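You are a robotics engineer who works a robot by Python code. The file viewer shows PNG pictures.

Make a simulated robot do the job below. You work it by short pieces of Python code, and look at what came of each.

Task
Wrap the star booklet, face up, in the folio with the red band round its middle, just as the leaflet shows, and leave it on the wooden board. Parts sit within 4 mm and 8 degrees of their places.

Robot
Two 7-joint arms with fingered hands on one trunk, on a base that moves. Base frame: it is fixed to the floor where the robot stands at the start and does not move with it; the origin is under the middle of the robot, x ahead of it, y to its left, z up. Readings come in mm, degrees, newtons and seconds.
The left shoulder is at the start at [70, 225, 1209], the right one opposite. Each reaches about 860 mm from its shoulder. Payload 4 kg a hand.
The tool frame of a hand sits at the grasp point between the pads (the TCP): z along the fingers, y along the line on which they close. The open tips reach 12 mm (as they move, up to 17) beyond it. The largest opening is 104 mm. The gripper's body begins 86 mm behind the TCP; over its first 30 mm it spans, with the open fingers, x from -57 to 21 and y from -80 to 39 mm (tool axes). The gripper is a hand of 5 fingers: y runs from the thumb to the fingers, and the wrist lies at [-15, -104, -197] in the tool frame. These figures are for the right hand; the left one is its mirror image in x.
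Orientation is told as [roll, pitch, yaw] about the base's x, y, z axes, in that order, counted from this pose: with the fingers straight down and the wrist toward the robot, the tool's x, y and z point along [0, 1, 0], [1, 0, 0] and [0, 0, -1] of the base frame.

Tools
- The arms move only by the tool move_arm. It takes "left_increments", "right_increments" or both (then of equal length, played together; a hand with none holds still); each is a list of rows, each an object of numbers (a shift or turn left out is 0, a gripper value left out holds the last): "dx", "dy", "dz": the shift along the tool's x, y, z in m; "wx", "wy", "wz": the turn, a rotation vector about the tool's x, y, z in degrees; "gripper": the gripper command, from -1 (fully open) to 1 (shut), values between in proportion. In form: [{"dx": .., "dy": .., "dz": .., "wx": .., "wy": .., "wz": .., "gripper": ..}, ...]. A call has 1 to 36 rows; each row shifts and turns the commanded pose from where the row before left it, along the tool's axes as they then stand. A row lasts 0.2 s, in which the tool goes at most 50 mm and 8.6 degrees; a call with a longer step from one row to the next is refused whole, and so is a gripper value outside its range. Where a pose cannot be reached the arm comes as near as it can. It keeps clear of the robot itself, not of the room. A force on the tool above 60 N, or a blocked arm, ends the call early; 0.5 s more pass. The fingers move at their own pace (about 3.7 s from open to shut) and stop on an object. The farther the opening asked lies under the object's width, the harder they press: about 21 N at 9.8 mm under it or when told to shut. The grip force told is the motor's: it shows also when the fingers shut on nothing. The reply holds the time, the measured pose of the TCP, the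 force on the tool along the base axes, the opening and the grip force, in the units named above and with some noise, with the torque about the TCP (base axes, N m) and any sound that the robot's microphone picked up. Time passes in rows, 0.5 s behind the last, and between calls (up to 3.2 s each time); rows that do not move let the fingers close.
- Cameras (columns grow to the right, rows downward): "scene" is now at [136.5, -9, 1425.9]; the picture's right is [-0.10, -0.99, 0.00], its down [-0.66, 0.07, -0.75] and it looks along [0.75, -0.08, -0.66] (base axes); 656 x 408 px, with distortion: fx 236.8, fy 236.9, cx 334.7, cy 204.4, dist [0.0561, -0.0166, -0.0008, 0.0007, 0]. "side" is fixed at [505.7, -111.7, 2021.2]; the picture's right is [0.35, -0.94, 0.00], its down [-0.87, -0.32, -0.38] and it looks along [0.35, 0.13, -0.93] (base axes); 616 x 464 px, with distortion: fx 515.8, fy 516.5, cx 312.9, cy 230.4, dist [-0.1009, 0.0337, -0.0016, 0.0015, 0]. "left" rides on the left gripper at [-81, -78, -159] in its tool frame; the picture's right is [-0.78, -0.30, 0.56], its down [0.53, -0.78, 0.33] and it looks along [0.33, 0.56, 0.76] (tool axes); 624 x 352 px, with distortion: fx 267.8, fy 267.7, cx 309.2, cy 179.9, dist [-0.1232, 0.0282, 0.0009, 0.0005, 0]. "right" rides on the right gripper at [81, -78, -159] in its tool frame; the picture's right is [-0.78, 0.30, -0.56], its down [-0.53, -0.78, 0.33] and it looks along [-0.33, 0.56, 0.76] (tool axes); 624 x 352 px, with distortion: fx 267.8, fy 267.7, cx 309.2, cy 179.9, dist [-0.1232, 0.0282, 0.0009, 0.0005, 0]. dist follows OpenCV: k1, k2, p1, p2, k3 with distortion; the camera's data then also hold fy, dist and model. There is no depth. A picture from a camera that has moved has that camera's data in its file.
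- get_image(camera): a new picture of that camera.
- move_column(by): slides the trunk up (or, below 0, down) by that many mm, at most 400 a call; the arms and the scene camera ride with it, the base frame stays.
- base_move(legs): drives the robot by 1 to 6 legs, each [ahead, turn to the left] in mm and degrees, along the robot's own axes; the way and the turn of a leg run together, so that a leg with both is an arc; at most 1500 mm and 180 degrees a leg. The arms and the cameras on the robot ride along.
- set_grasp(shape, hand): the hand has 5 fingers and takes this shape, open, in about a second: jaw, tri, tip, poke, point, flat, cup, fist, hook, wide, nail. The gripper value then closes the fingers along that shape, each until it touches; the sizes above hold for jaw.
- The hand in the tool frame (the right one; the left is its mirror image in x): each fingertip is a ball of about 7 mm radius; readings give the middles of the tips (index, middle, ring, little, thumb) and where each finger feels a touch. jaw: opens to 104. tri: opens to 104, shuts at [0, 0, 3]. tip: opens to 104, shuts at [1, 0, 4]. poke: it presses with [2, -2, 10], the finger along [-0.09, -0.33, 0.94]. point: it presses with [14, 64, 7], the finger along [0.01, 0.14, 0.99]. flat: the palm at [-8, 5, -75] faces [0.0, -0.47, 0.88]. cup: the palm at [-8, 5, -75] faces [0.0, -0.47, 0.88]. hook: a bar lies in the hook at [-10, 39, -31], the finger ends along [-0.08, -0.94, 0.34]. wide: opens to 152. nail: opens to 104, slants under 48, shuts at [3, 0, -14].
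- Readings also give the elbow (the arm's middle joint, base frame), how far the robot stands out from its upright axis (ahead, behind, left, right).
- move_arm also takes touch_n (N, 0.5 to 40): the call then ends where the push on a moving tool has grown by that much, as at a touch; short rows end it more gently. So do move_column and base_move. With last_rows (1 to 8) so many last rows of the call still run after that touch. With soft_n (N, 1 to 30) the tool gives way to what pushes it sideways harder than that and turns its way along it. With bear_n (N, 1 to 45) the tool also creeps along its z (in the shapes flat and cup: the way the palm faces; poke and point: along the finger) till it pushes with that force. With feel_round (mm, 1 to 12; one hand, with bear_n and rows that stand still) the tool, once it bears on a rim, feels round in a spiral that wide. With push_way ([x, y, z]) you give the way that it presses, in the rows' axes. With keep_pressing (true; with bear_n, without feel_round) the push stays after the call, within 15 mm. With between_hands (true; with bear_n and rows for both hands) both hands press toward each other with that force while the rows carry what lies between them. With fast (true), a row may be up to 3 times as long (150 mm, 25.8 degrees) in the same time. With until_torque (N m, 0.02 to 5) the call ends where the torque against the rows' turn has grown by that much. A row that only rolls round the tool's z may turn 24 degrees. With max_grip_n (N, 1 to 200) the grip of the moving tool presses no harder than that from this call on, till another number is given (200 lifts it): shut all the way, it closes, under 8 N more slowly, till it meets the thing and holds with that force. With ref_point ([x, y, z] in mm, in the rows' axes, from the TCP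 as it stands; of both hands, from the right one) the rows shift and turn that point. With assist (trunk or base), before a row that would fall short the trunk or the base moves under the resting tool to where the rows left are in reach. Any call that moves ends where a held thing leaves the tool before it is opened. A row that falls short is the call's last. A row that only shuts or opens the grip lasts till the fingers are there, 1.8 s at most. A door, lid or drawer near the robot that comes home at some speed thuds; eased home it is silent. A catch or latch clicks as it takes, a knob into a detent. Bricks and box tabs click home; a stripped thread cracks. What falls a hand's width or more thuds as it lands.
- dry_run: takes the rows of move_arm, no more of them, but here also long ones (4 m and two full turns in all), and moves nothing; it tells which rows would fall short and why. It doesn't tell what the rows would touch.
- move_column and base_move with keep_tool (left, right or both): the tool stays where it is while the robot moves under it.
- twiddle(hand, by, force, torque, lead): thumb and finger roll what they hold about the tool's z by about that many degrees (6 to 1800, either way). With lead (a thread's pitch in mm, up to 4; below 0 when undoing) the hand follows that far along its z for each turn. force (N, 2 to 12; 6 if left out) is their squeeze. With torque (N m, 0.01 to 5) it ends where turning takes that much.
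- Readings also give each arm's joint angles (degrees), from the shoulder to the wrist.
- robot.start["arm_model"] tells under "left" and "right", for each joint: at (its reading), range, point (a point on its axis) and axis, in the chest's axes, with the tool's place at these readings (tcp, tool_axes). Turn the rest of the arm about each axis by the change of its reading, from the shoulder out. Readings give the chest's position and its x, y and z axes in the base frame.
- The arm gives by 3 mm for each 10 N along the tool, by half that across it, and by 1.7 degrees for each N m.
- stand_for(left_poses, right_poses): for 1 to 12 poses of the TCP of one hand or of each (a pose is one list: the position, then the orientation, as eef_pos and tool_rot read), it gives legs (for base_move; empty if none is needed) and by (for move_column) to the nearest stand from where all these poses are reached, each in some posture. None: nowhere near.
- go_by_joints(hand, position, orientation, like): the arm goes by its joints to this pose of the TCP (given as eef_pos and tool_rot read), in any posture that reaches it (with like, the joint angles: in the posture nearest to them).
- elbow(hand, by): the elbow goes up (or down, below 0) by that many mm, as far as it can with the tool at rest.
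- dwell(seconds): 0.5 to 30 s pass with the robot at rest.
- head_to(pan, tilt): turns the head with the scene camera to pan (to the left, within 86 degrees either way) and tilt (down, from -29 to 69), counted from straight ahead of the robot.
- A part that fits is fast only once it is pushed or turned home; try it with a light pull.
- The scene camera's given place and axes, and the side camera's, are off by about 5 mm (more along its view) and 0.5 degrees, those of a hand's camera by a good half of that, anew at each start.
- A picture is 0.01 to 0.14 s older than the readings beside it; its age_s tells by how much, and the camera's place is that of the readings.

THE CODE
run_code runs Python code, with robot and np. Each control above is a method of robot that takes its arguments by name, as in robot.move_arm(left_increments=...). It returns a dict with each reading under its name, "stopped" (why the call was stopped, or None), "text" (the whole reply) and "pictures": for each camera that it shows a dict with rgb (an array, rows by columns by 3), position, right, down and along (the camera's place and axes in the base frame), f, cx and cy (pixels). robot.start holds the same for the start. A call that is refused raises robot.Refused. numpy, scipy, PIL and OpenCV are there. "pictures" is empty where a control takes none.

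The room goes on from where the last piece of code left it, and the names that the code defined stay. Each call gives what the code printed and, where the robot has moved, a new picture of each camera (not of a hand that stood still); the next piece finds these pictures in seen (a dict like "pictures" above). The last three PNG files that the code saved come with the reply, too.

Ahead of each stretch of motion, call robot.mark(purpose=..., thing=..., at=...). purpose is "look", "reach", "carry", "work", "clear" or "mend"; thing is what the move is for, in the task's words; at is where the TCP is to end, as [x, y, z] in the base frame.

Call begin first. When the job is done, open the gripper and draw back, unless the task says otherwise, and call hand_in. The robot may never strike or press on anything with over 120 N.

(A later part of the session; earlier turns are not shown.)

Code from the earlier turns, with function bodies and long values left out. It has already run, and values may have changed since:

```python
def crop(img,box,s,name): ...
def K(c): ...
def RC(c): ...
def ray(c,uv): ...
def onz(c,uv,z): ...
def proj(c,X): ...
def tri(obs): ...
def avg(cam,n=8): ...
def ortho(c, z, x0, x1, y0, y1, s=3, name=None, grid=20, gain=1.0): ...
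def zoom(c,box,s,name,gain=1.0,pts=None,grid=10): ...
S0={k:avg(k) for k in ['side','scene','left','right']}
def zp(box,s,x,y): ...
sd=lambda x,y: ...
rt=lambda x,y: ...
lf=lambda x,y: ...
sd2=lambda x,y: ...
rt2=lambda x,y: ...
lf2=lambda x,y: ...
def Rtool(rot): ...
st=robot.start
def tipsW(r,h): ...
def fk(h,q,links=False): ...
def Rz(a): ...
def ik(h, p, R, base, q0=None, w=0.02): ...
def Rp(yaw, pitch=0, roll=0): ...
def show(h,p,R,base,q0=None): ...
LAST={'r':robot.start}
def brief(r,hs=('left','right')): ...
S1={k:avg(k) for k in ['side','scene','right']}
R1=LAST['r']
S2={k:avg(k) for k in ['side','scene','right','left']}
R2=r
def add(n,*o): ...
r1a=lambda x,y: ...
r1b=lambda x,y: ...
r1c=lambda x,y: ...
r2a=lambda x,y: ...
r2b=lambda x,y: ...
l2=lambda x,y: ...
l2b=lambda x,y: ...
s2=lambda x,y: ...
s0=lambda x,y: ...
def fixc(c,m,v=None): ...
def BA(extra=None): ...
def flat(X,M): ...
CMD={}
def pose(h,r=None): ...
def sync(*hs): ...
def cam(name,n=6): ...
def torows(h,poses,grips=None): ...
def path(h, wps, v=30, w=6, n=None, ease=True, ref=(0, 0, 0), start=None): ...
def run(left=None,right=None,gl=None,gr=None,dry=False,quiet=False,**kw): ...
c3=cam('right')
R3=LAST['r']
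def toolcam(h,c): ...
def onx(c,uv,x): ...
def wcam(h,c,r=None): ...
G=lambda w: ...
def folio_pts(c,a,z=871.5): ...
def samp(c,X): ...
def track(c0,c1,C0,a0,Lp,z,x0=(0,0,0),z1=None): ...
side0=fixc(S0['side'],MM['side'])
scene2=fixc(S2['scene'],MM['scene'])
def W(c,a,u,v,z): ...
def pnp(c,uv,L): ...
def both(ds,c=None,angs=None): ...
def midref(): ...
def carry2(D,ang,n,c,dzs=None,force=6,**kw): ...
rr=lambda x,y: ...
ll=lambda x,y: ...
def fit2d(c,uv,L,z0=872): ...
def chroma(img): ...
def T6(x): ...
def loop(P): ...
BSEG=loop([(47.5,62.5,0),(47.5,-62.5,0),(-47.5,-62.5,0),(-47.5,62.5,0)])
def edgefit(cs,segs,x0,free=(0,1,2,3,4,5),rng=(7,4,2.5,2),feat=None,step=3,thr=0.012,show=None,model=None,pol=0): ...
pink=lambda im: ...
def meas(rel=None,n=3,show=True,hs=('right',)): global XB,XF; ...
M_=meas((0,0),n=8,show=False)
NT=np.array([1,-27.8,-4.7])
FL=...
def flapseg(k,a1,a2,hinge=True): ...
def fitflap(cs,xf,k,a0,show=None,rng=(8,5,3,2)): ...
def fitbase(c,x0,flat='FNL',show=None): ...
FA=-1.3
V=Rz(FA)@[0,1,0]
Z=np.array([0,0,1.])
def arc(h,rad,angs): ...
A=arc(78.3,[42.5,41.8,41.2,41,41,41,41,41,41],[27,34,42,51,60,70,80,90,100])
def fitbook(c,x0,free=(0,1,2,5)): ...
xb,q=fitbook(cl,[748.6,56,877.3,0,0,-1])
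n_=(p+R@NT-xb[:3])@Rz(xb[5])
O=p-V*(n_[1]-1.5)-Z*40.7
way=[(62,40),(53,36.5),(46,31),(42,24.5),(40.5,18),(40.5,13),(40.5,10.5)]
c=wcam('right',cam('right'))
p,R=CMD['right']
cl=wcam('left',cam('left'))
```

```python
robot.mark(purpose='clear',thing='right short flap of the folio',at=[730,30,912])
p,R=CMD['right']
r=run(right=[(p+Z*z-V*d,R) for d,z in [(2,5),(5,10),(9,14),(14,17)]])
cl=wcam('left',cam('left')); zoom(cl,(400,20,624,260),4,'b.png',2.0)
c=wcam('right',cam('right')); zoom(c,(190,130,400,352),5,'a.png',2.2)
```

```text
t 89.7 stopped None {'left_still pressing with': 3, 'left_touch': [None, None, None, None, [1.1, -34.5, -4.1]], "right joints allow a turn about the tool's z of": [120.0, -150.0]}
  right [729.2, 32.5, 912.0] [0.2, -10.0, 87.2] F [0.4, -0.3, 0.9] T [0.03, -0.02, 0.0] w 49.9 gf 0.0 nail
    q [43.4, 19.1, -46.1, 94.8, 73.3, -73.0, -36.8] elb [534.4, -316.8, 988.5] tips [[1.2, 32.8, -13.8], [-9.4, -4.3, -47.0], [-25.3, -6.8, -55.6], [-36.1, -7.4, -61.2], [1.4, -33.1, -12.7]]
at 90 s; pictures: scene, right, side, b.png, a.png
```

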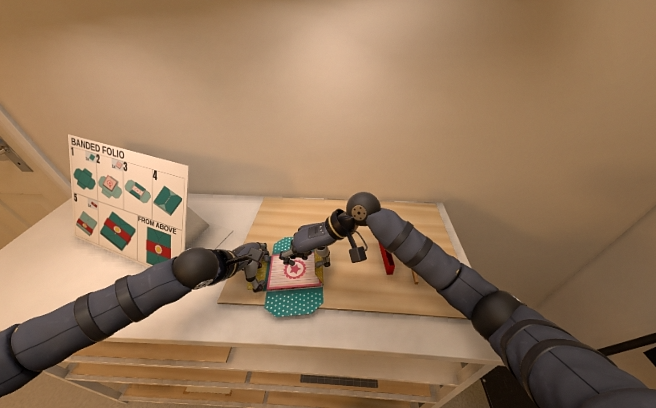

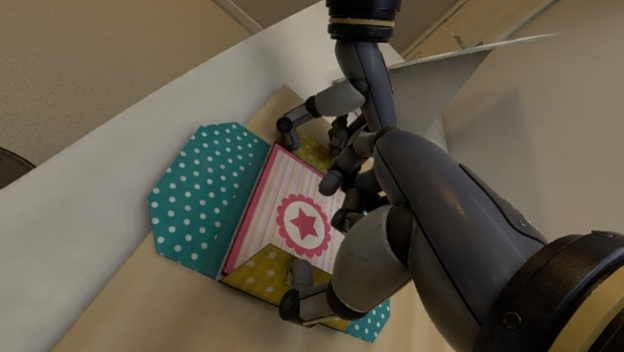

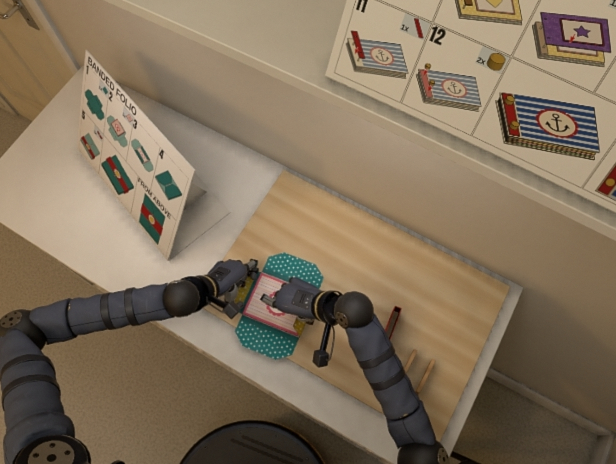

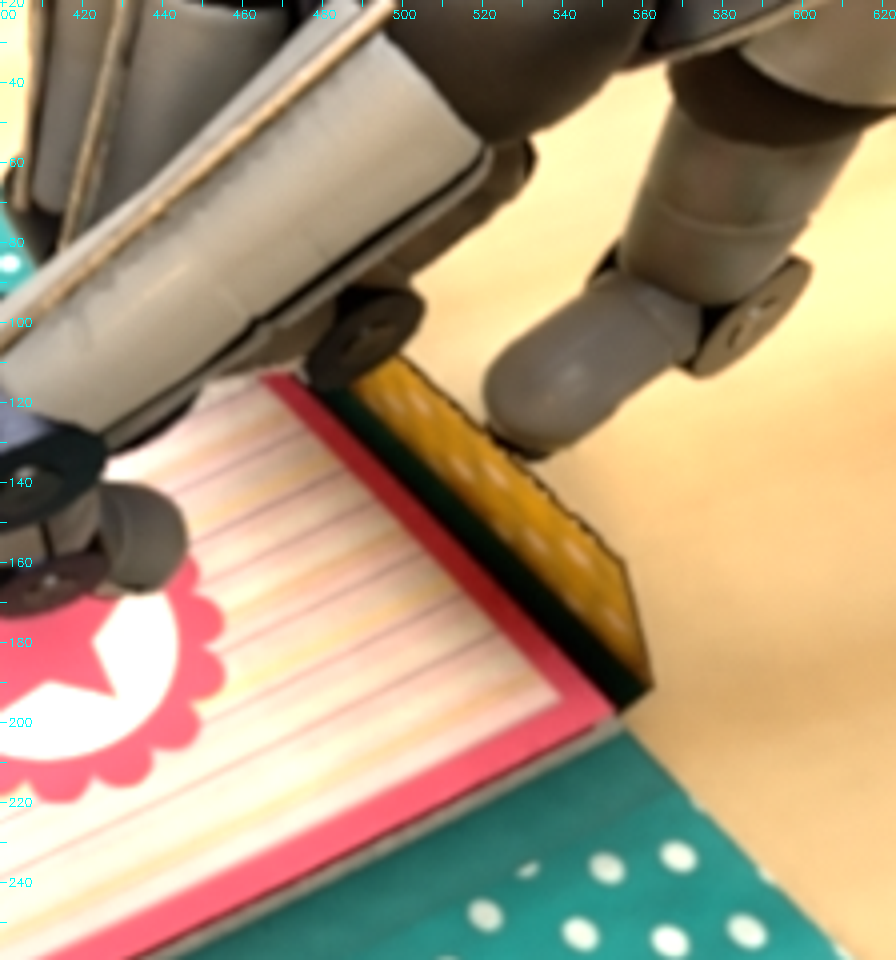

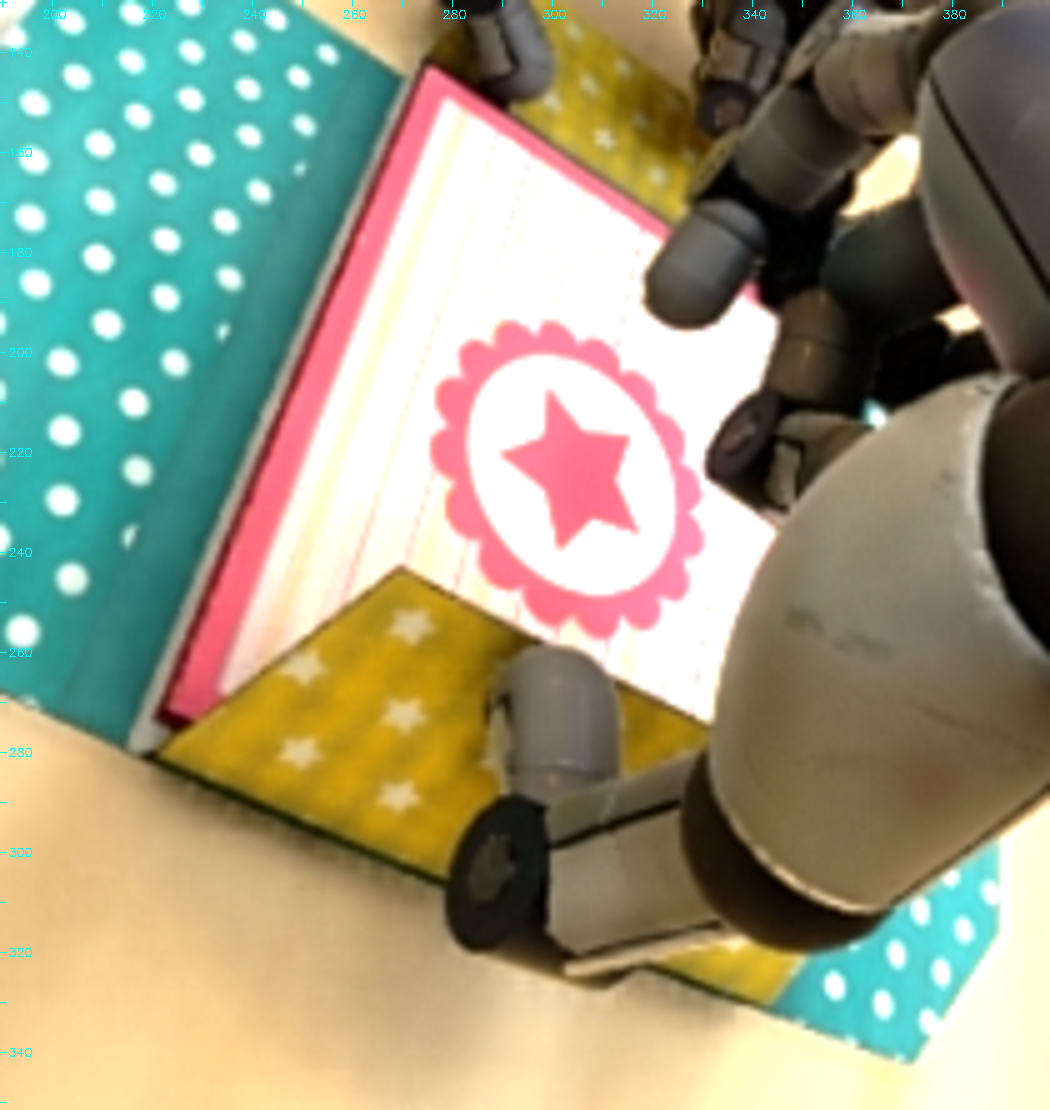

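```python
xb,q=fitbook(cl,[748.1,59.3,877.3,0,0,-1.2]); xb2,q2=fitbook(c,[749,59.3,879.3,0,0,-1.2]); print(xb,q,xb2,q2)
def onplane(c,uv,P0,n):
    d=ray(c,uv); o=np.array(c['position'],float); return o+d*(((P0-o)@n)/(d@n))[:,None]
def inU(c,xb,uv,u): 
    Q=Rz(xb[5]); return ((onplane(c,[uv],xb[:3]+Q[:,0]*u,Q[:,0])-xb[:3])@Q+[0,0,6]).round(1)
print(inU(cl,xb,zp((400,20),4,624,560),-43.5),inU(cl,xb,zp((400,20),4,655,686),-52),inU(cl,xb,zp((400,20),4,619,714),-52))
print(inU(c,xb2,zp((190,130),5,401,565),-43.5),inU(c,xb2,zp((190,130),5,155,757),-52),inU(c,xb2,zp((190,130),5,126,750),-54))
p,R=pose('right'); print((p+R@NT-xb2[:3])@Rz(xb2[5])+[0,0,6])
```

```text
[748.15  61.35 877.4    0.     0.    -1.34] (114, 140, 0.04) [800.14 241.13 716.37   0.     0.    -1.34] (73, 140, 0.04)
[[-43.5 -54.2  45.3]] [[-52.  -73.5   7.8]] [[-52.  -71.5   0.1]]
[[ -43.5 -169.9   93.4]] [[ -52. -197.   -9.]] [[ -54.  -190.9  -32.9]]
[ -67.74336398 -238.3920862   201.43458652]
at 90 s; pictures: none, as the robot has not moved
```

```python
views=[wcam('right',S1['right'],R1),wcam('right',S0['right'],st),wcam('left',S0['left'],st),wcam('left',S2['left'],R2),c,side0,scene2]
lum=lambda im:np.log(im.sum(2)+30)/4
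def linem(x): return [((x[0],200,x[2]),(x[1],-330,x[2]))]
xbd,q=edgefit(views,None,[673.8,585.1,870.5],free=(0,1,2),model=linem,rng=(4,3,2),step=6); print('board',xbd,q)
xtb,q=edgefit(views,None,[594,505.5,866],free=(0,1,2),model=linem,rng=(5,3,2),step=6,feat=lum,thr=.005,show='a.png'); print('table',xtb,q)
for v in views:
    print(v['cam'],edgefit(v,None,np.r_[xbd[:2],870.5],free=(0,1),model=linem,rng=(4,3,2),step=6),edgefit(v,None,np.r_[xtb[:2],866.5],free=(0,1),model=linem,rng=(4,3,2),step=6,feat=lum,thr=.005))
zoom(S1['right'],(60,230,260,320),7,'b.png',1.8)
zoom(c3,(190,0,280,95),12,'c.png',2.6)
```

```text
board [672.77 583.09 867.85] (300, 616, 0.38)
table [592.82 505.19 862.86] (325, 616, 0.34)
right (array([670.6 , 582.85, 870.5 ]), (70, 88, 0.09)) (array([591.52, 505.67, 866.5 ]), (87, 88, 0.06))
right (array([673.39, 583.88, 870.5 ]), (72, 88, 0.06)) (array([593.81, 506.43, 866.5 ]), (81, 88, 0.07))
left (array([670.66, 582.58, 870.5 ]), (63, 88, 0.08)) (array([591.45, 505.18, 866.5 ]), (69, 88, 0.05))
left (array([672.35, 584.62, 870.5 ]), (31, 88, 0.16)) (array([593.19, 506.24, 866.5 ]), (22, 88, 0.07))
right (array([673.19, 585.45, 870.5 ]), (26, 88, 0.12)) (array([594.87, 508.  , 866.5 ]), (35, 88, 0.11))
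side (array([672.19, 582.98, 870.5 ]), (71, 88, 0.11)) (array([592.1 , 505.24, 866.5 ]), (79, 88, 0.08))
scene (array([669.96, 581.83, 870.5 ]), (70, 88, 0.09)) (array([590.58, 504.5 , 866.5 ]), (88, 88, 0.06))
at 90 s; pictures: a.png, b.png, c.png
```

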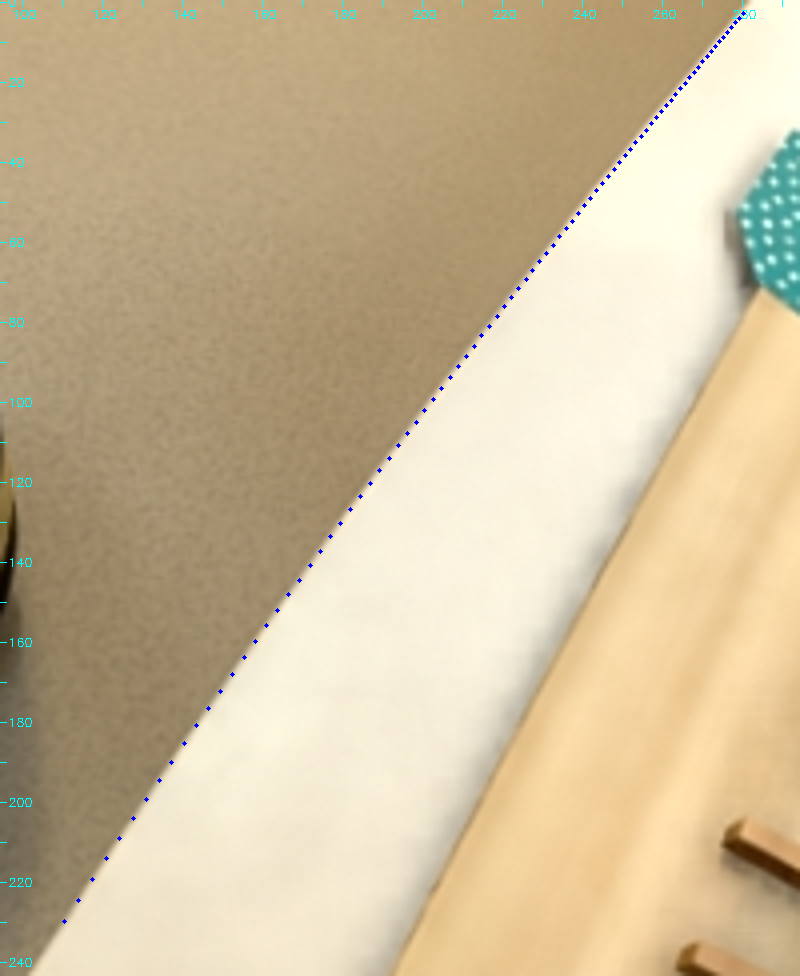

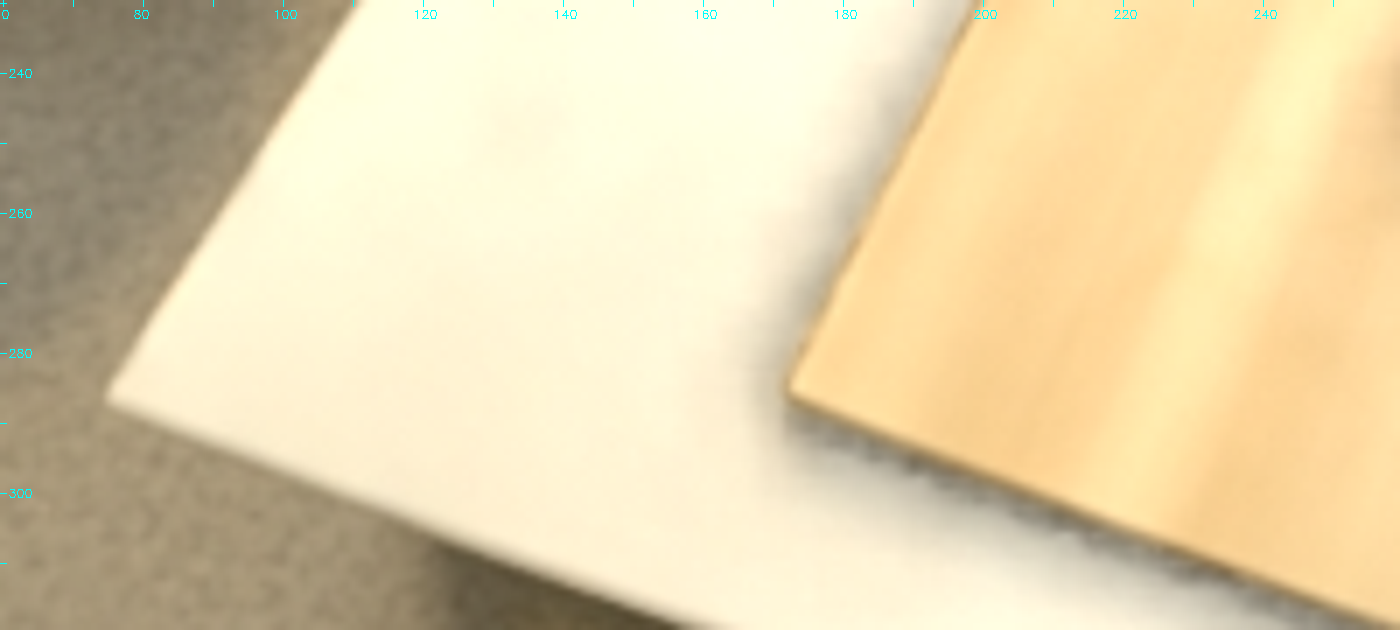

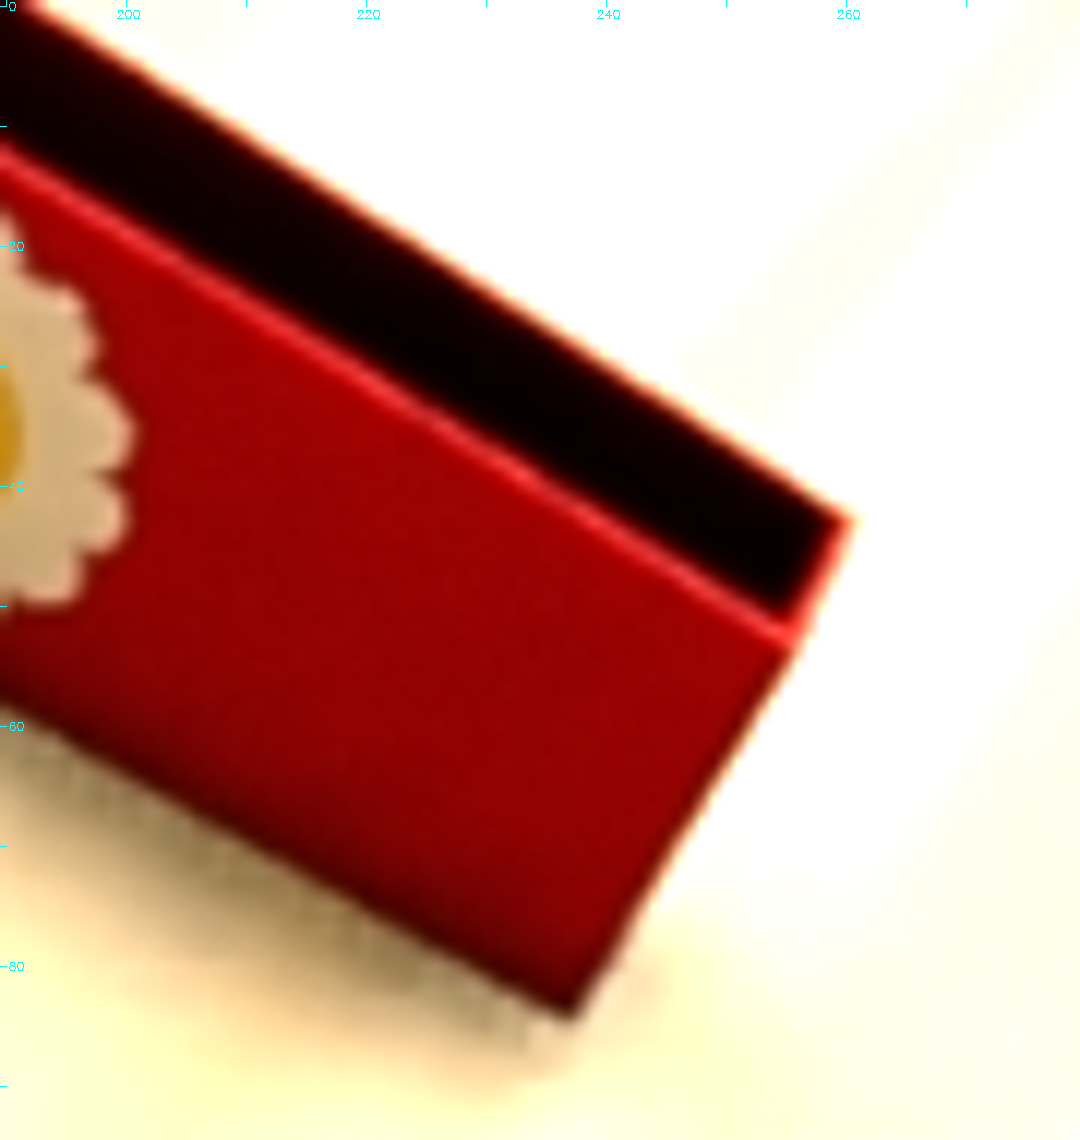

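```python
import matplotlib; matplotlib.use('Agg')
```

```text
Traceback (most recent call last):
  File "code56", line 2, in <module>
    import matplotlib; matplotlib.use('Agg')
    ^^^^^^^^^^^^^^^^^
ModuleNotFoundError: No module named 'matplotlib'
at 90 s; pictures: none, as the robot has not moved
```

```python
def boxm(x):
    L,T,H=x[4]/2,x[5]/2,x[6]; P=lambda a,b,h:Rz(x[3])@[a*L,b*T,h*H]+x[:3]
    return [(P(-1,1,1),P(1,1,1)),(P(1,1,1),P(1,-1,1)),(P(1,-1,1),P(1,-1,0)),(P(1,-1,0),P(-1,-1,0)),(P(-1,-1,0),P(-1,-1,1)),(P(-1,-1,1),P(-1,1,1))]
v2=wcam('right',S2['right'],R2); v3=wcam('right',c3,R3)
gfe=lambda im:im[...,1]/100
for v in (v2,v3):
    xbx,q=edgefit(v,None,[767,-189,871,-2.6,115.5,14.8,40],free=(0,1,3,4,5,6) if v is v2 else (0,1,3,5,6),model=boxm,feat=gfe,rng=(4,3,2),step=2); print(xbx,q)
    ts=np.arange(-10,10.1,.5)
    pr=np.array([samp(v,np.array([Rz(xbx[3])@[a,t,xbx[6]]+xbx[:3] for a in np.arange(10,50,1.)])).mean(0) for t in ts])
    print([(float(t),int(p[0]),int(p[1])) for t,p in zip(ts,pr) if abs(t)>3.9])
v=M_['right'][2]; xf=M_['right'][1]
for nm,pts_ in (('near',lambda t:[[-t,a,0] for a in np.arange(-60,60,1.)]),('right',lambda t:[[a,-t,0] for a in np.arange(-40,10,1.)])):
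    ts=np.arange(51,70,.5) if nm=='near' else np.arange(66,82,.5)
    print(nm,[(float(t),*samp(v,np.array(pts_(t))@Rz(xf[5]).T+xf[:3]).mean(0)[:2].round(0).astype(int).tolist()) for t in ts])
ts=np.arange(115,122,.5); print([(float(t),int(samp(v,np.array([[-t,a,0] for a in np.arange(-35,35,1.)])@Rz(xf[5]).T+xf[:3]).mean(0)[0])) for t in ts])
```

```text
[ 767.71 -188.84  871.     -2.9   115.9    16.06   38.88] (157, 162, 0.06)
[(-10.0, 64, 1), (-9.5, 65, 0), (-9.0, 66, 1), (-8.5, 68, 2), (-8.0, 71, 5), (-7.5, 73, 8), (-7.0, 72, 11), (-6.5, 67, 11), (-6.0, 57, 8), (-5.5, 46, 4), (-5.0, 34, 1), (-4.5, 23, 0), (-4.0, 15, 0), (4.0, 7, 0), (4.5, 9, 0), (5.0, 12, 0), (5.5, 17, 0), (6.0, 25, 3), (6.5, 38, 10), (7.0, 55, 24), (7.5, 75, 42), (8.0, 96, 63), (8.5, 117, 84), (9.0, 133, 102), (9.5, 144, 116), (10.0, 150, 124)]
[ 767.77 -188.32  871.     -2.73  115.5    15.42   40.46] (108, 162, 0.04)
[(-10.0, 62, 0), (-9.5, 64, 0), (-9.0, 68, 1), (-8.5, 73, 4), (-8.0, 79, 9), (-7.5, 83, 14), (-7.0, 80, 16), (-6.5, 69, 12), (-6.0, 54, 6), (-5.5, 38, 2), (-5.0, 25, 0), (-4.5, 15, 0), (-4.0, 9, 0), (4.0, 9, 0), (4.5, 11, 0), (5.0, 15, 0), (5.5, 21, 1), (6.0, 32, 5), (6.5, 48, 16), (7.0, 69, 34), (7.5, 93, 56), (8.0, 117, 80), (8.5, 136, 102), (9.0, 150, 118), (9.5, 156, 128), (10.0, 157, 132)]
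near [(51.0, 157, 77), (51.5, 162, 74), (52.0, 165, 73), (52.5, 166, 73), (53.0, 166, 73), (53.5, 165, 73), (54.0, 161, 75), (54.5, 152, 81), (55.0, 134, 86), (55.5, 100, 80), (56.0, 61, 68), (56.5, 40, 65), (57.0, 34, 68), (57.5, 33, 71), (58.0, 33, 73), (58.5, 34, 75), (59.0, 34, 76), (59.5, 35, 77), (60.0, 36, 78), (60.5, 37, 79), (61.0, 38, 81), (61.5, 38, 82), (62.0, 39, 83), (62.5, 39, 83), (63.0, 40, 83), (63.5, 40, 83), (64.0, 40, 83), (64.5, 39, 82), (65.0, 39, 81), (65.5, 38, 81), (66.0, 39, 83), (66.5, 40, 86), (67.0, 41, 88), (67.5, 40, 90), (68.0, 41, 91), (68.5, 43, 93), (69.0, 46, 95), (69.5, 49, 97)]
right [(66.0, 157, 75), (66.5, 122, 61), (67.0, 86, 52), (67.5, 78, 65), (68.0, 75, 71), (68.5, 76, 75), (69.0, 77, 79), (69.5, 67, 77), (70.0, 40, 61), (70.5, 26, 57), (71.0, 25, 61), (71.5, 26, 65), (72.0, 27, 67), (72.5, 28, 69), (73.0, 29, 70), (73.5, 30, 71), (74.0, 31, 72), (74.5, 31, 73), (75.0, 32, 75), (75.5, 33, 76), (76.0, 34, 77), (76.5, 35, 77), (77.0, 36, 78), (77.5, 37, 76), (78.0, 44, 75), (78.5, 69, 85), (79.0, 106, 105), (79.5, 123, 111), (80.0, 128, 112), (80.5, 131, 114), (81.0, 134, 116), (81.5, 137, 119)]
[(115.0, 44), (115.5, 45), (116.0, 47), (116.5, 50), (117.0, 54), (117.5, 58), (118.0, 62), (118.5, 65), (119.0, 74), (119.5, 95), (120.0, 123), (120.5, 139), (121.0, 144), (121.5, 146)]
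at 90 s; pictures: none, as the robot has not moved
```

```python
TA=-9.5; Tu=Rz(TA)[:,0]; Tv=Rz(TA)[:,1]
def TW(u,v,z): return Tu*u+Tv*v+Z*z
def inT(p): return (np.array(p,float)@Rz(TA)).round(1)
FC=np.array([749.0,60.0,0]); FA=-1.3; base=(237,0,0,1209)
q=np.array(LAST['r']['right_joint angles'])
for pp_,R_ in [(W(FC,FA,0,-64.5,909),Rp(FA+90,-15)),(TW(715-64.5,140,909),Rp(TA,-15)),(TW(608-64.5,115,905),Rp(TA,-15)),(TW(598,83,872),Rp(TA,0,28)),(TW(640,-10,862),Rp(TA,5,3)),(TW(685,80,875),Rp(TA,5,28))]: q=show('right',pp_,R_,base,q)
q=np.array(LAST['r']['left_joint angles'])
for pp_,R_ in [(TW(706,145,868),Rp(TA,-8,-5)),(TW(608,147,885),Rp(TA,0,-28)),(TW(600,212,868),Rp(TA-90,8)),(TW(572,115,872),Rp(TA-90,0,10))]: q=show('left',pp_,R_,base,q)
robot.mark(purpose='reach',thing='folio',at=[float(v) for v in W(FC,FA,0,-64.5,909).round()])
r=robot.set_grasp(shape='tri',hand='right'); brief(r,['right'])
cl=wcam('left',cam('left')); zoom(cl,(400,20,624,260),4,'b.png',2.0)
```

```text
right [748.  -4. 909.] [ 56.  15. -56.  87.  66. -90. -31.] err 0.0 elb [ 582. -292. 1039.] wr [ 761.  -55. 1127.]
   right [665.  31. 909.] [  51.    9.  -66.  109.   31. -114.   83.] err 0.0 elb [ 567. -259. 1008.] wr [ 613.   24. 1127.]
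   right [555.  24. 905.] [  62.   12.  -87.  127.   45. -114.  114.] err 0.0 elb [ 596. -272. 1057.] wr [ 503.   17. 1123.]
   right [603. -17. 872.] [ 53.  38. -97. 137.   4. -83. 121.] err 0.0 elb [ 523. -412. 1043.] wr [ 483. -104. 1039.]
   right [ 630. -115.  862.] [  61.   41. -100.  136.   13.  -97.  107.] err 0.0 elb [ 533. -428. 1079.] wr [ 506. -120. 1048.]
   right [689. -34. 875.] [ 57.  40. -93. 127.   7. -73. 118.] err 0.0 elb [ 529. -422. 1064.] wr [ 552. -114. 1033.]
   left [720.  26. 868.] [ 57.  29. -76. 110.  37. -80.  69.] err 0.0 elb [ 560.  368. 1051.] wr [ 651.   72. 1076.]
   left [624.  45. 885.] [ 39.  50. -71. 134.  23. -60.  84.] err 0.0 elb [ 454.  465. 1035.] wr [ 538.  166. 1052.]
   left [627. 110. 868.] [ 34.  48. -49. 112.  92. -69. -55.] err 0.0 elb [ 448.  459. 1023.] wr [ 663.  237. 1049.]
   left [583.  19. 872.] [ 33.  35. -56. 127.  60. -72. -32.] err 0.0 elb [467. 400. 979.] wr [ 581.  125. 1069.]
t 90.6 stopped None {'left_still pressing with': 3, 'left_touch': [None, None, None, None, [2.0, -34.8, -3.7]]}
  right [729.2, 32.7, 911.7] [0.3, -10.0, 87.2] F [-0.1, -0.1, 0.8] T [0.01, 0.02, -0.01] w 96.3 gf 0.0 tri
    q [43.4, 19.1, -46.1, 94.7, 73.3, -73.1, -36.8] elb [534.4, -316.8, 988.5] tips [[7.5, 54.8, 4.6], [-8.5, 55.9, 4.5], [-25.3, -6.8, -55.6], [-36.1, -7.4, -61.2], [1.4, -58.0, 1.6]]
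at 91 s; pictures: scene, right, side, b.png
```

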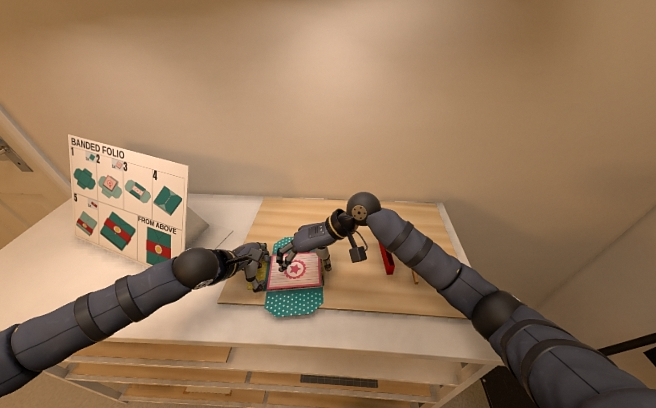

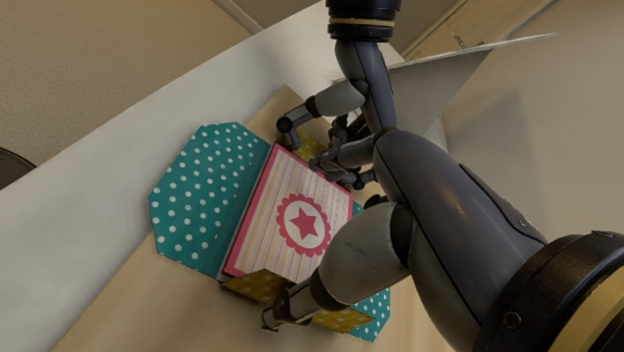

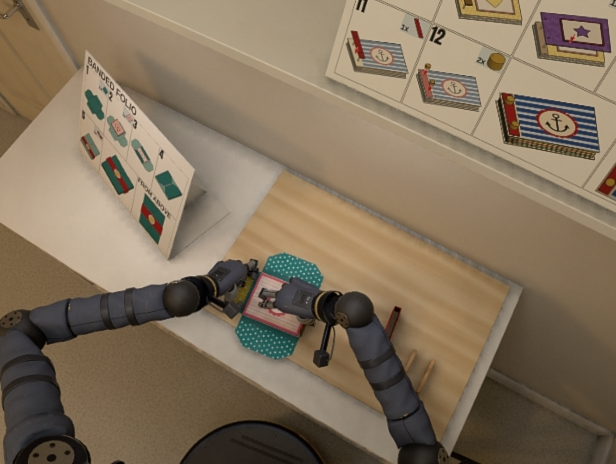

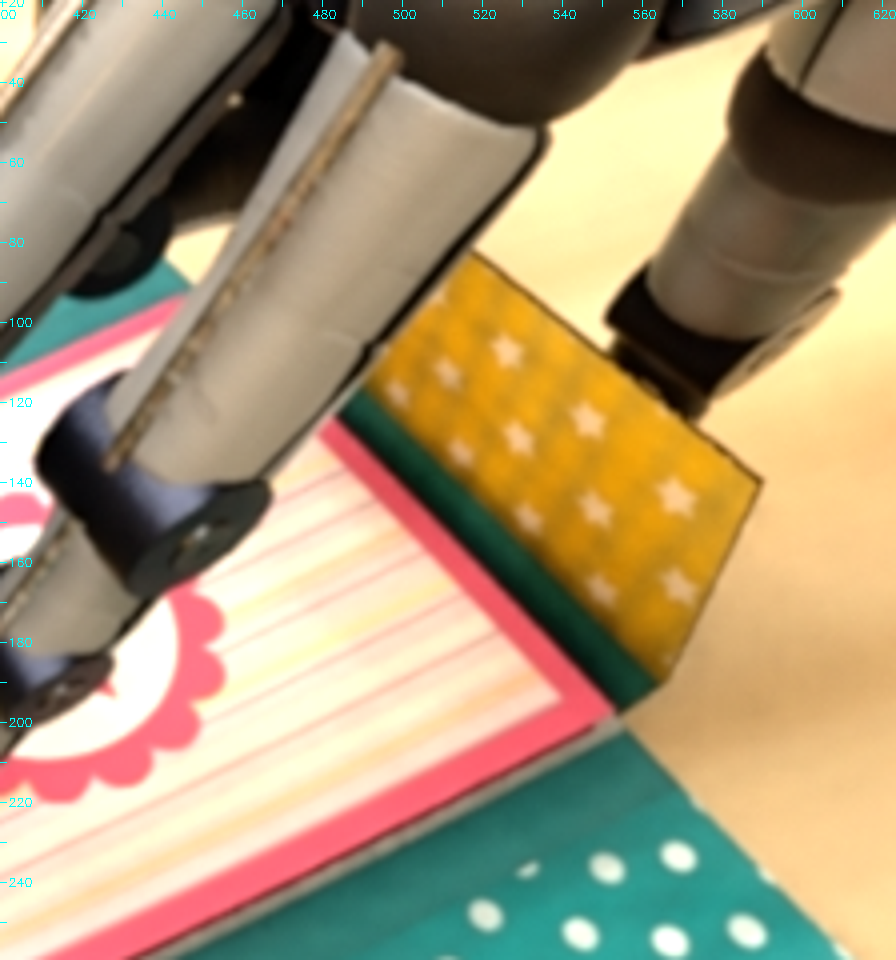

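```python
print(inU(cl,xb,zp((400,20),4,763,481),-43.5),inU(cl,xb,zp((400,20),4,668,684),-52),inU(cl,xb,zp((400,20),4,619,714),-52))
p,R=pose('right'); Q=Rz(xb[5]); o=np.r_[xb[:2],869.7]
for nm,t in (('tip',[1.4,-58.5,1.6]),('IP',[0,-52,-17]),('MCP',[0,-42,-42]),('thenar',[0,-35,-65])): print(nm,((p+R@t-o)@Q).round(1))
c=wcam('right',cam('right')); zoom(c,(200,200,400,352),6,'a.png',2.6)
sc=cam('scene',10); zoom(sc,(270,225,360,305),12,'c.png',1.4)
```

```text
[[-43.5 -71.7  49.1]] [[-52.  -77.6   4.6]] [[-52.  -71.    0.7]]
tip [-21.1 -86.4  30.3]
IP [-19.6 -83.2  49.7]
MCP [-19.3 -77.7  76.1]
thenar [-19.1 -74.8  99.9]
at 91 s; pictures: a.png, c.png
```

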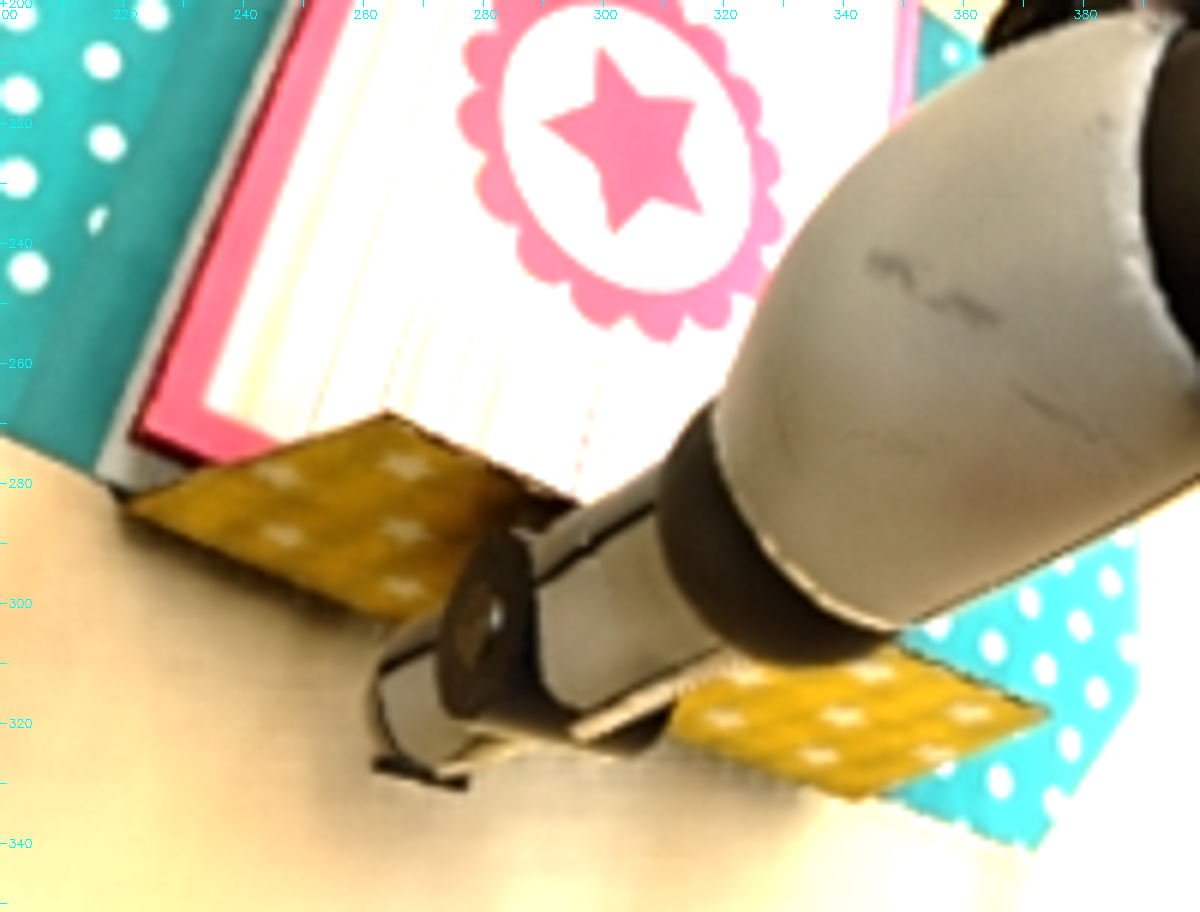

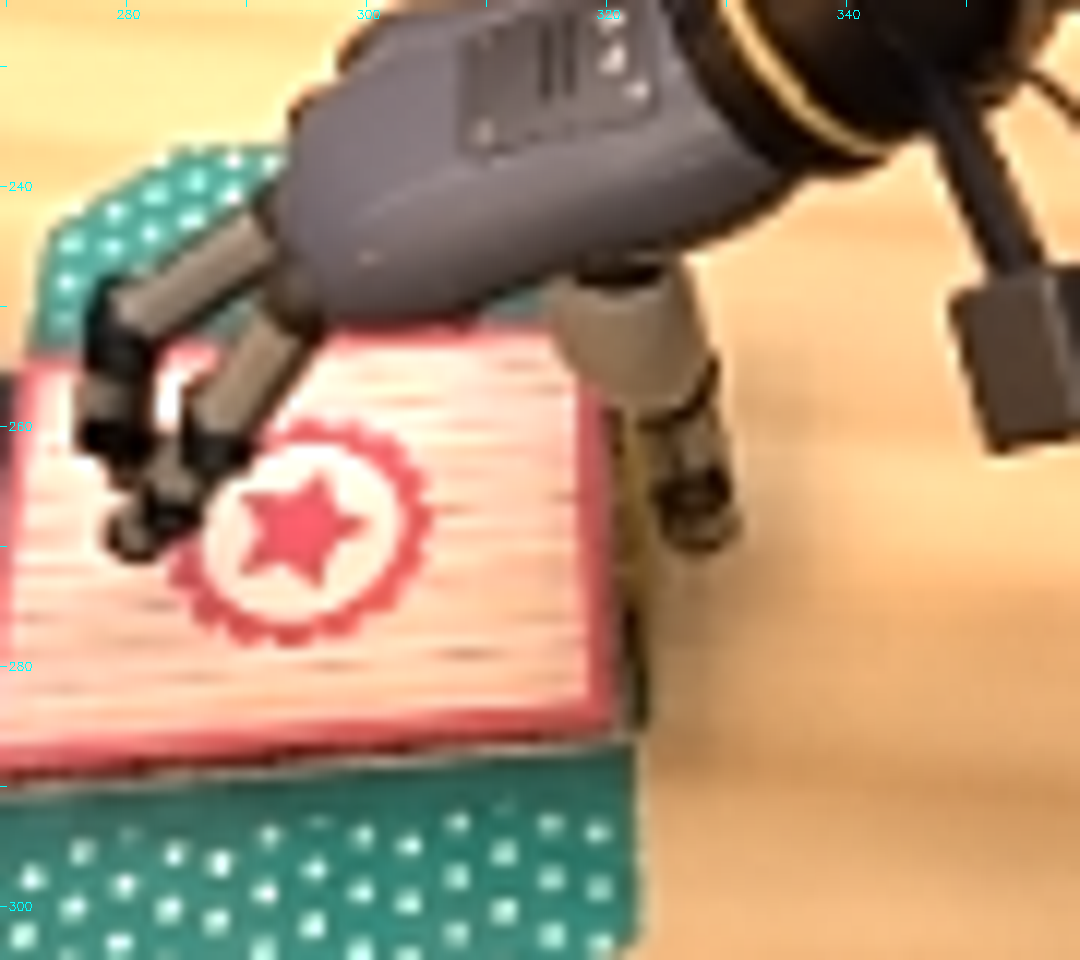

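```python
sync('right'); n=20
pp=path('right',[(W(xb,xb[5],0,-77.5,907),Rp(xb[5]+90,2,0))],n=n,ease=False)
gs=list(np.linspace(-1,1,n+1)[1:]+0.08); gs=[min(1,g) for g in gs]+[1,1]
r=run(right=pp+[pp[-1]]*2,gr=gs,max_grip_n=12)
cl=wcam('left',cam('left')); zoom(cl,(400,20,624,260),4,'b.png',2.0); print(fitbook(cl,xb))
```

```text
t 95.8 stopped None {'left_mean force': [0.14, -0.38, 3.1], 'left_still pressing with': 3, 'left_touch': [None, None, None, None, [1.7, -34.9, -4.0]], 'right_mean force': [-0.18, 0.6, 0.22], 'right_touch': [[9.2, -1.7, 3.5], [-8.7, -2.5, 3.8], None, None, [0.0, -3.6, 1.3]], "right joints allow a turn about the tool's z of": [120.0, -140.0]}
  right [746.2, -14.5, 906.8] [-0.3, -2.4, 88.8] F [-0.5, 1.7, 0.6] T [0.08, 0.02, 0.01] w 0.0 gf 12.4 tri
    q [47.1, 22.2, -46.9, 92.1, 74.2, -78.9, -39.7] elb [545.2, -335.5, 1009.3] tips [[8.8, 3.5, 3.5], [-8.7, 2.1, 3.1], [-24.4, -7.8, -59.2], [-35.6, -8.4, -65.7], [0.1, -8.3, 1.8]]
(array([748.34,  61.38, 878.18,   0.  ,   0.  ,  -1.14]), (140, 140, 0.06))
at 96 s; pictures: scene, right, side, b.png
```

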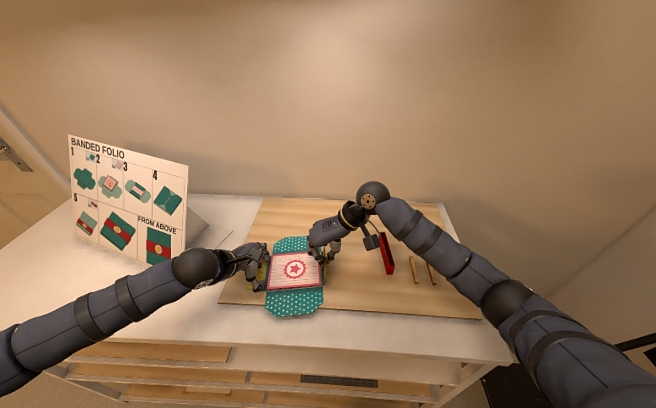

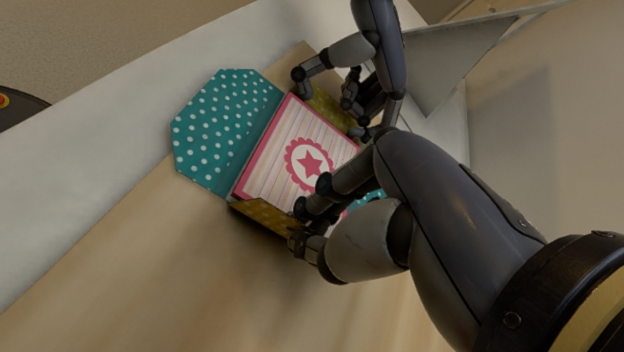

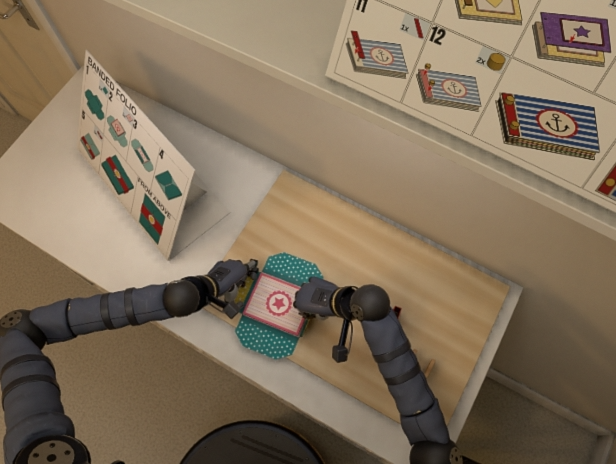

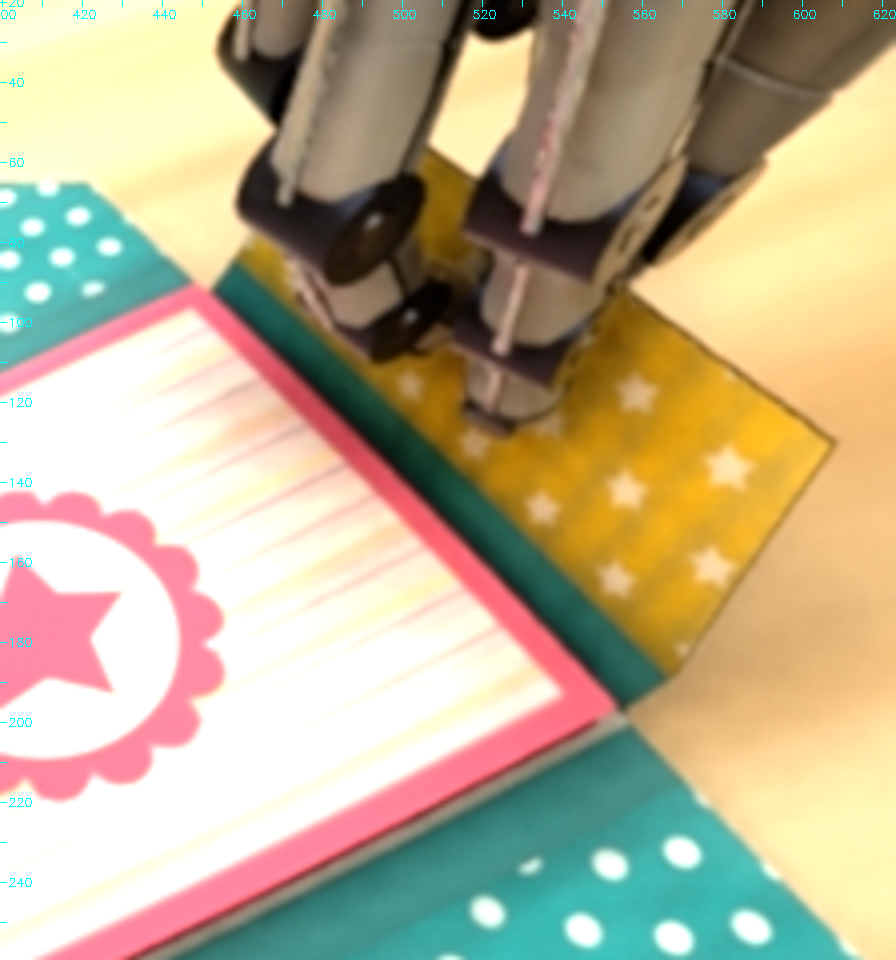

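```python
sync(); robot.mark(purpose='carry',thing='folio',at=[float(v) for v in TW(608-76,115,902).round()])
pl,Rl=CMD['left']; pr,Rr=CMD['right']
ctr=np.array([749.2,60.0,pr[2]]); refc=Rr.T@(ctr-pr); print(inT(ctr))
Lp_=path('left',[(pl+[0,5,14],None),(pl+[45,12,55],Rp(TA,-4,-12))],n=7)
dA=(TA-90)-(-1.2)
Rp_=[(pr,Rr)]*3+path('right',[(TW(722,160,pr[2]),Rz(dA*.45)@Rr),(TW(700,128,pr[2]),Rz(dA*.85)@Rr),(TW(668,116,pr[2]),Rz(dA)@Rr),(TW(640,115,pr[2]-1),None),(TW(610,115,pr[2]-4.5),None)],v=11,w=5.5,ref=refc)
print(len(Rp_)); d=run(left=Lp_,right=Rp_,dry=True)
if 'every row is in reach' in d['text']:
    r=run(left=Lp_,right=Rp_)
```

```text
[729.  182.8 906.8]
33
every row is in reach
left fingertips at the last pose, as now bent (base frame): [[831.0, 145.0, 931.0], [800.0, 168.0, 965.0], [801.0, 185.0, 970.0], [802.0, 198.0, 973.0], [762.0, 158.0, 936.0]]
right fingertips at the last pose, as now bent (base frame): [[552.0, 33.0, 898.0], [549.0, 15.0, 899.0], [534.0, 3.0, 961.0], [531.0, -8.0, 968.0], [539.0, 26.0, 899.0]]
t 103.3 stopped None {'right_touch': [[8.4, -1.5, 3.6], [-10.3, -2.0, 3.3], None, None, [0.8, -2.9, 3.1]], "left joints allow a turn about the tool's z of": [180.0, -150.0], "right joints allow a turn about the tool's z of": [30.0, -190.0]}
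  left [797.5, 148.5, 921.2] [-12.0, 3.9, -10.4] F [0.4, -1.2, 0.0] T [0.02, -0.01, 0.02] w 49.6 gf 0.2 nail
    q [60.1, 47.4, -67.3, 105.1, 54.8, -63.6, 50.0] elb [515.1, 455.3, 1098.3] tips [[-1.7, 31.6, -13.6], [8.8, -3.9, -46.2], [25.3, -7.2, -55.0], [36.9, -9.2, -60.9], [-0.8, -32.8, -13.7]]
  right [547.1, 24.5, 902.0] [-0.5, -2.5, -9.4] F [0.4, 0.1, 0.4] T [0.04, -0.03, 0.01] w 0.0 gf 12.3 tri
    q [79.3, 0.1, -109.3, 130.1, 44.6, -114.0, 138.9] elb [631.2, -205.6, 1139.4] tips [[8.8, 1.7, 3.8], [-10.7, 3.9, 3.4], [-24.9, -4.4, -66.4], [-36.9, -4.9, -71.3], [-0.5, -8.4, 1.9]]
at 103 s; pictures: scene, right, left, side
```

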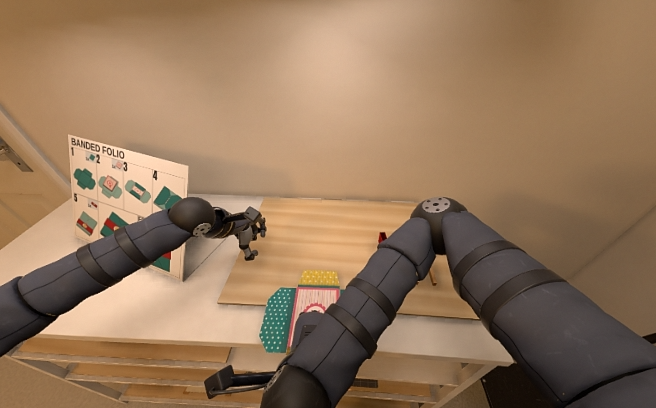

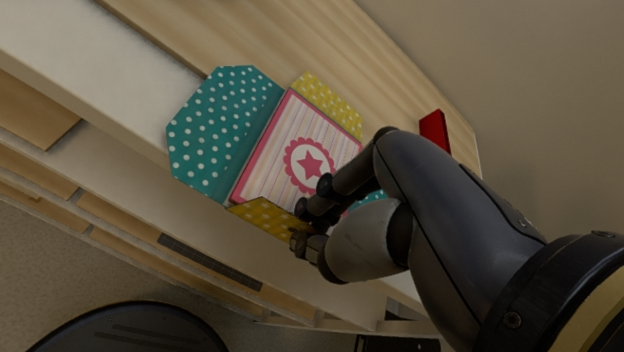

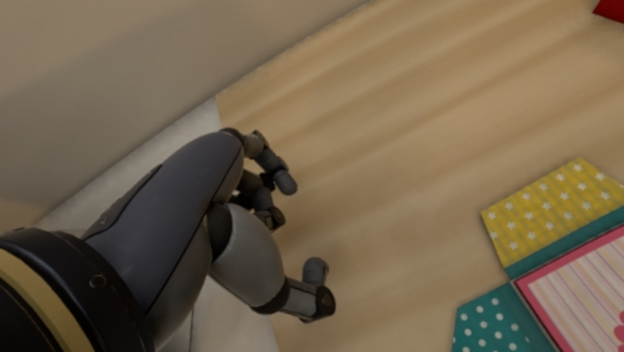

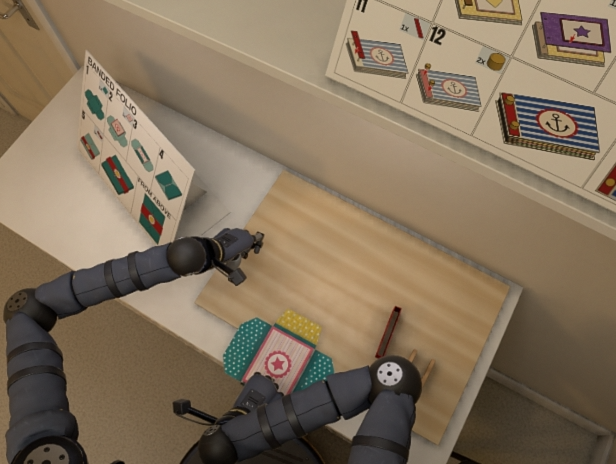

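```python
c=wcam('right',cam('right',8)); cl=wcam('left',cam('left',8)); cs_=cam('side',8)
FL['R'].update(s=8.7,L=42.6); FL['L'].update(s=8.7,L=42.6); FL['F'].update(L=53.8); FL['N'].update(L=53.8)
x0=np.r_[TW(611,115,877),3,0,TA-90]
xb,q=fitbook(c,x0); xb,q=edgefit(c,BSEG,xb,feat=pink,pol=-1,rng=(3,2),thr=.04,show='a.png'); print(inT(xb[:3]),xb,q)
S=np.concatenate([flapseg(k,0,0) for k in 'FNL'])
for v,nm in ((c,'b.png'),(cl,'c.png'),(cs_,None)):
    x,q=edgefit(v,S,np.r_[TW(610,115,870),3,0,TA-90],free=(0,1,2,5)); x,q=edgefit(v,S,x,rng=(3,2),show=nm); print(inT(x[:3]),x,q)
x,q=edgefit(cs_,BSEG,x0,free=(0,1,5),feat=pink,pol=-1,rng=(2,1.5),thr=.03); print(inT(x[:3]),x,q)
```

```text
[611.7 116.  877.4] [622.45  13.46 877.4    3.28   0.17 -97.92] (75, 140, 0.03)
[606.5 114.9 875.6] [617.11  13.19 875.55   1.3    0.09 -97.93] (166, 442, 0.52)
[606.8 114.3 880.4] [617.36  12.61 880.38  -3.05   0.08 -98.16] (88, 440, 0.28)
[605.5 115.7 882. ] [616.3   14.14 881.97   2.76  -5.14 -99.35] (221, 442, 0.44)
[608.  116.1 877. ] [618.8   14.19 877.     3.     0.   -98.11] (70, 140, 0.13)
at 103 s; pictures: a.png, b.png, c.png
```

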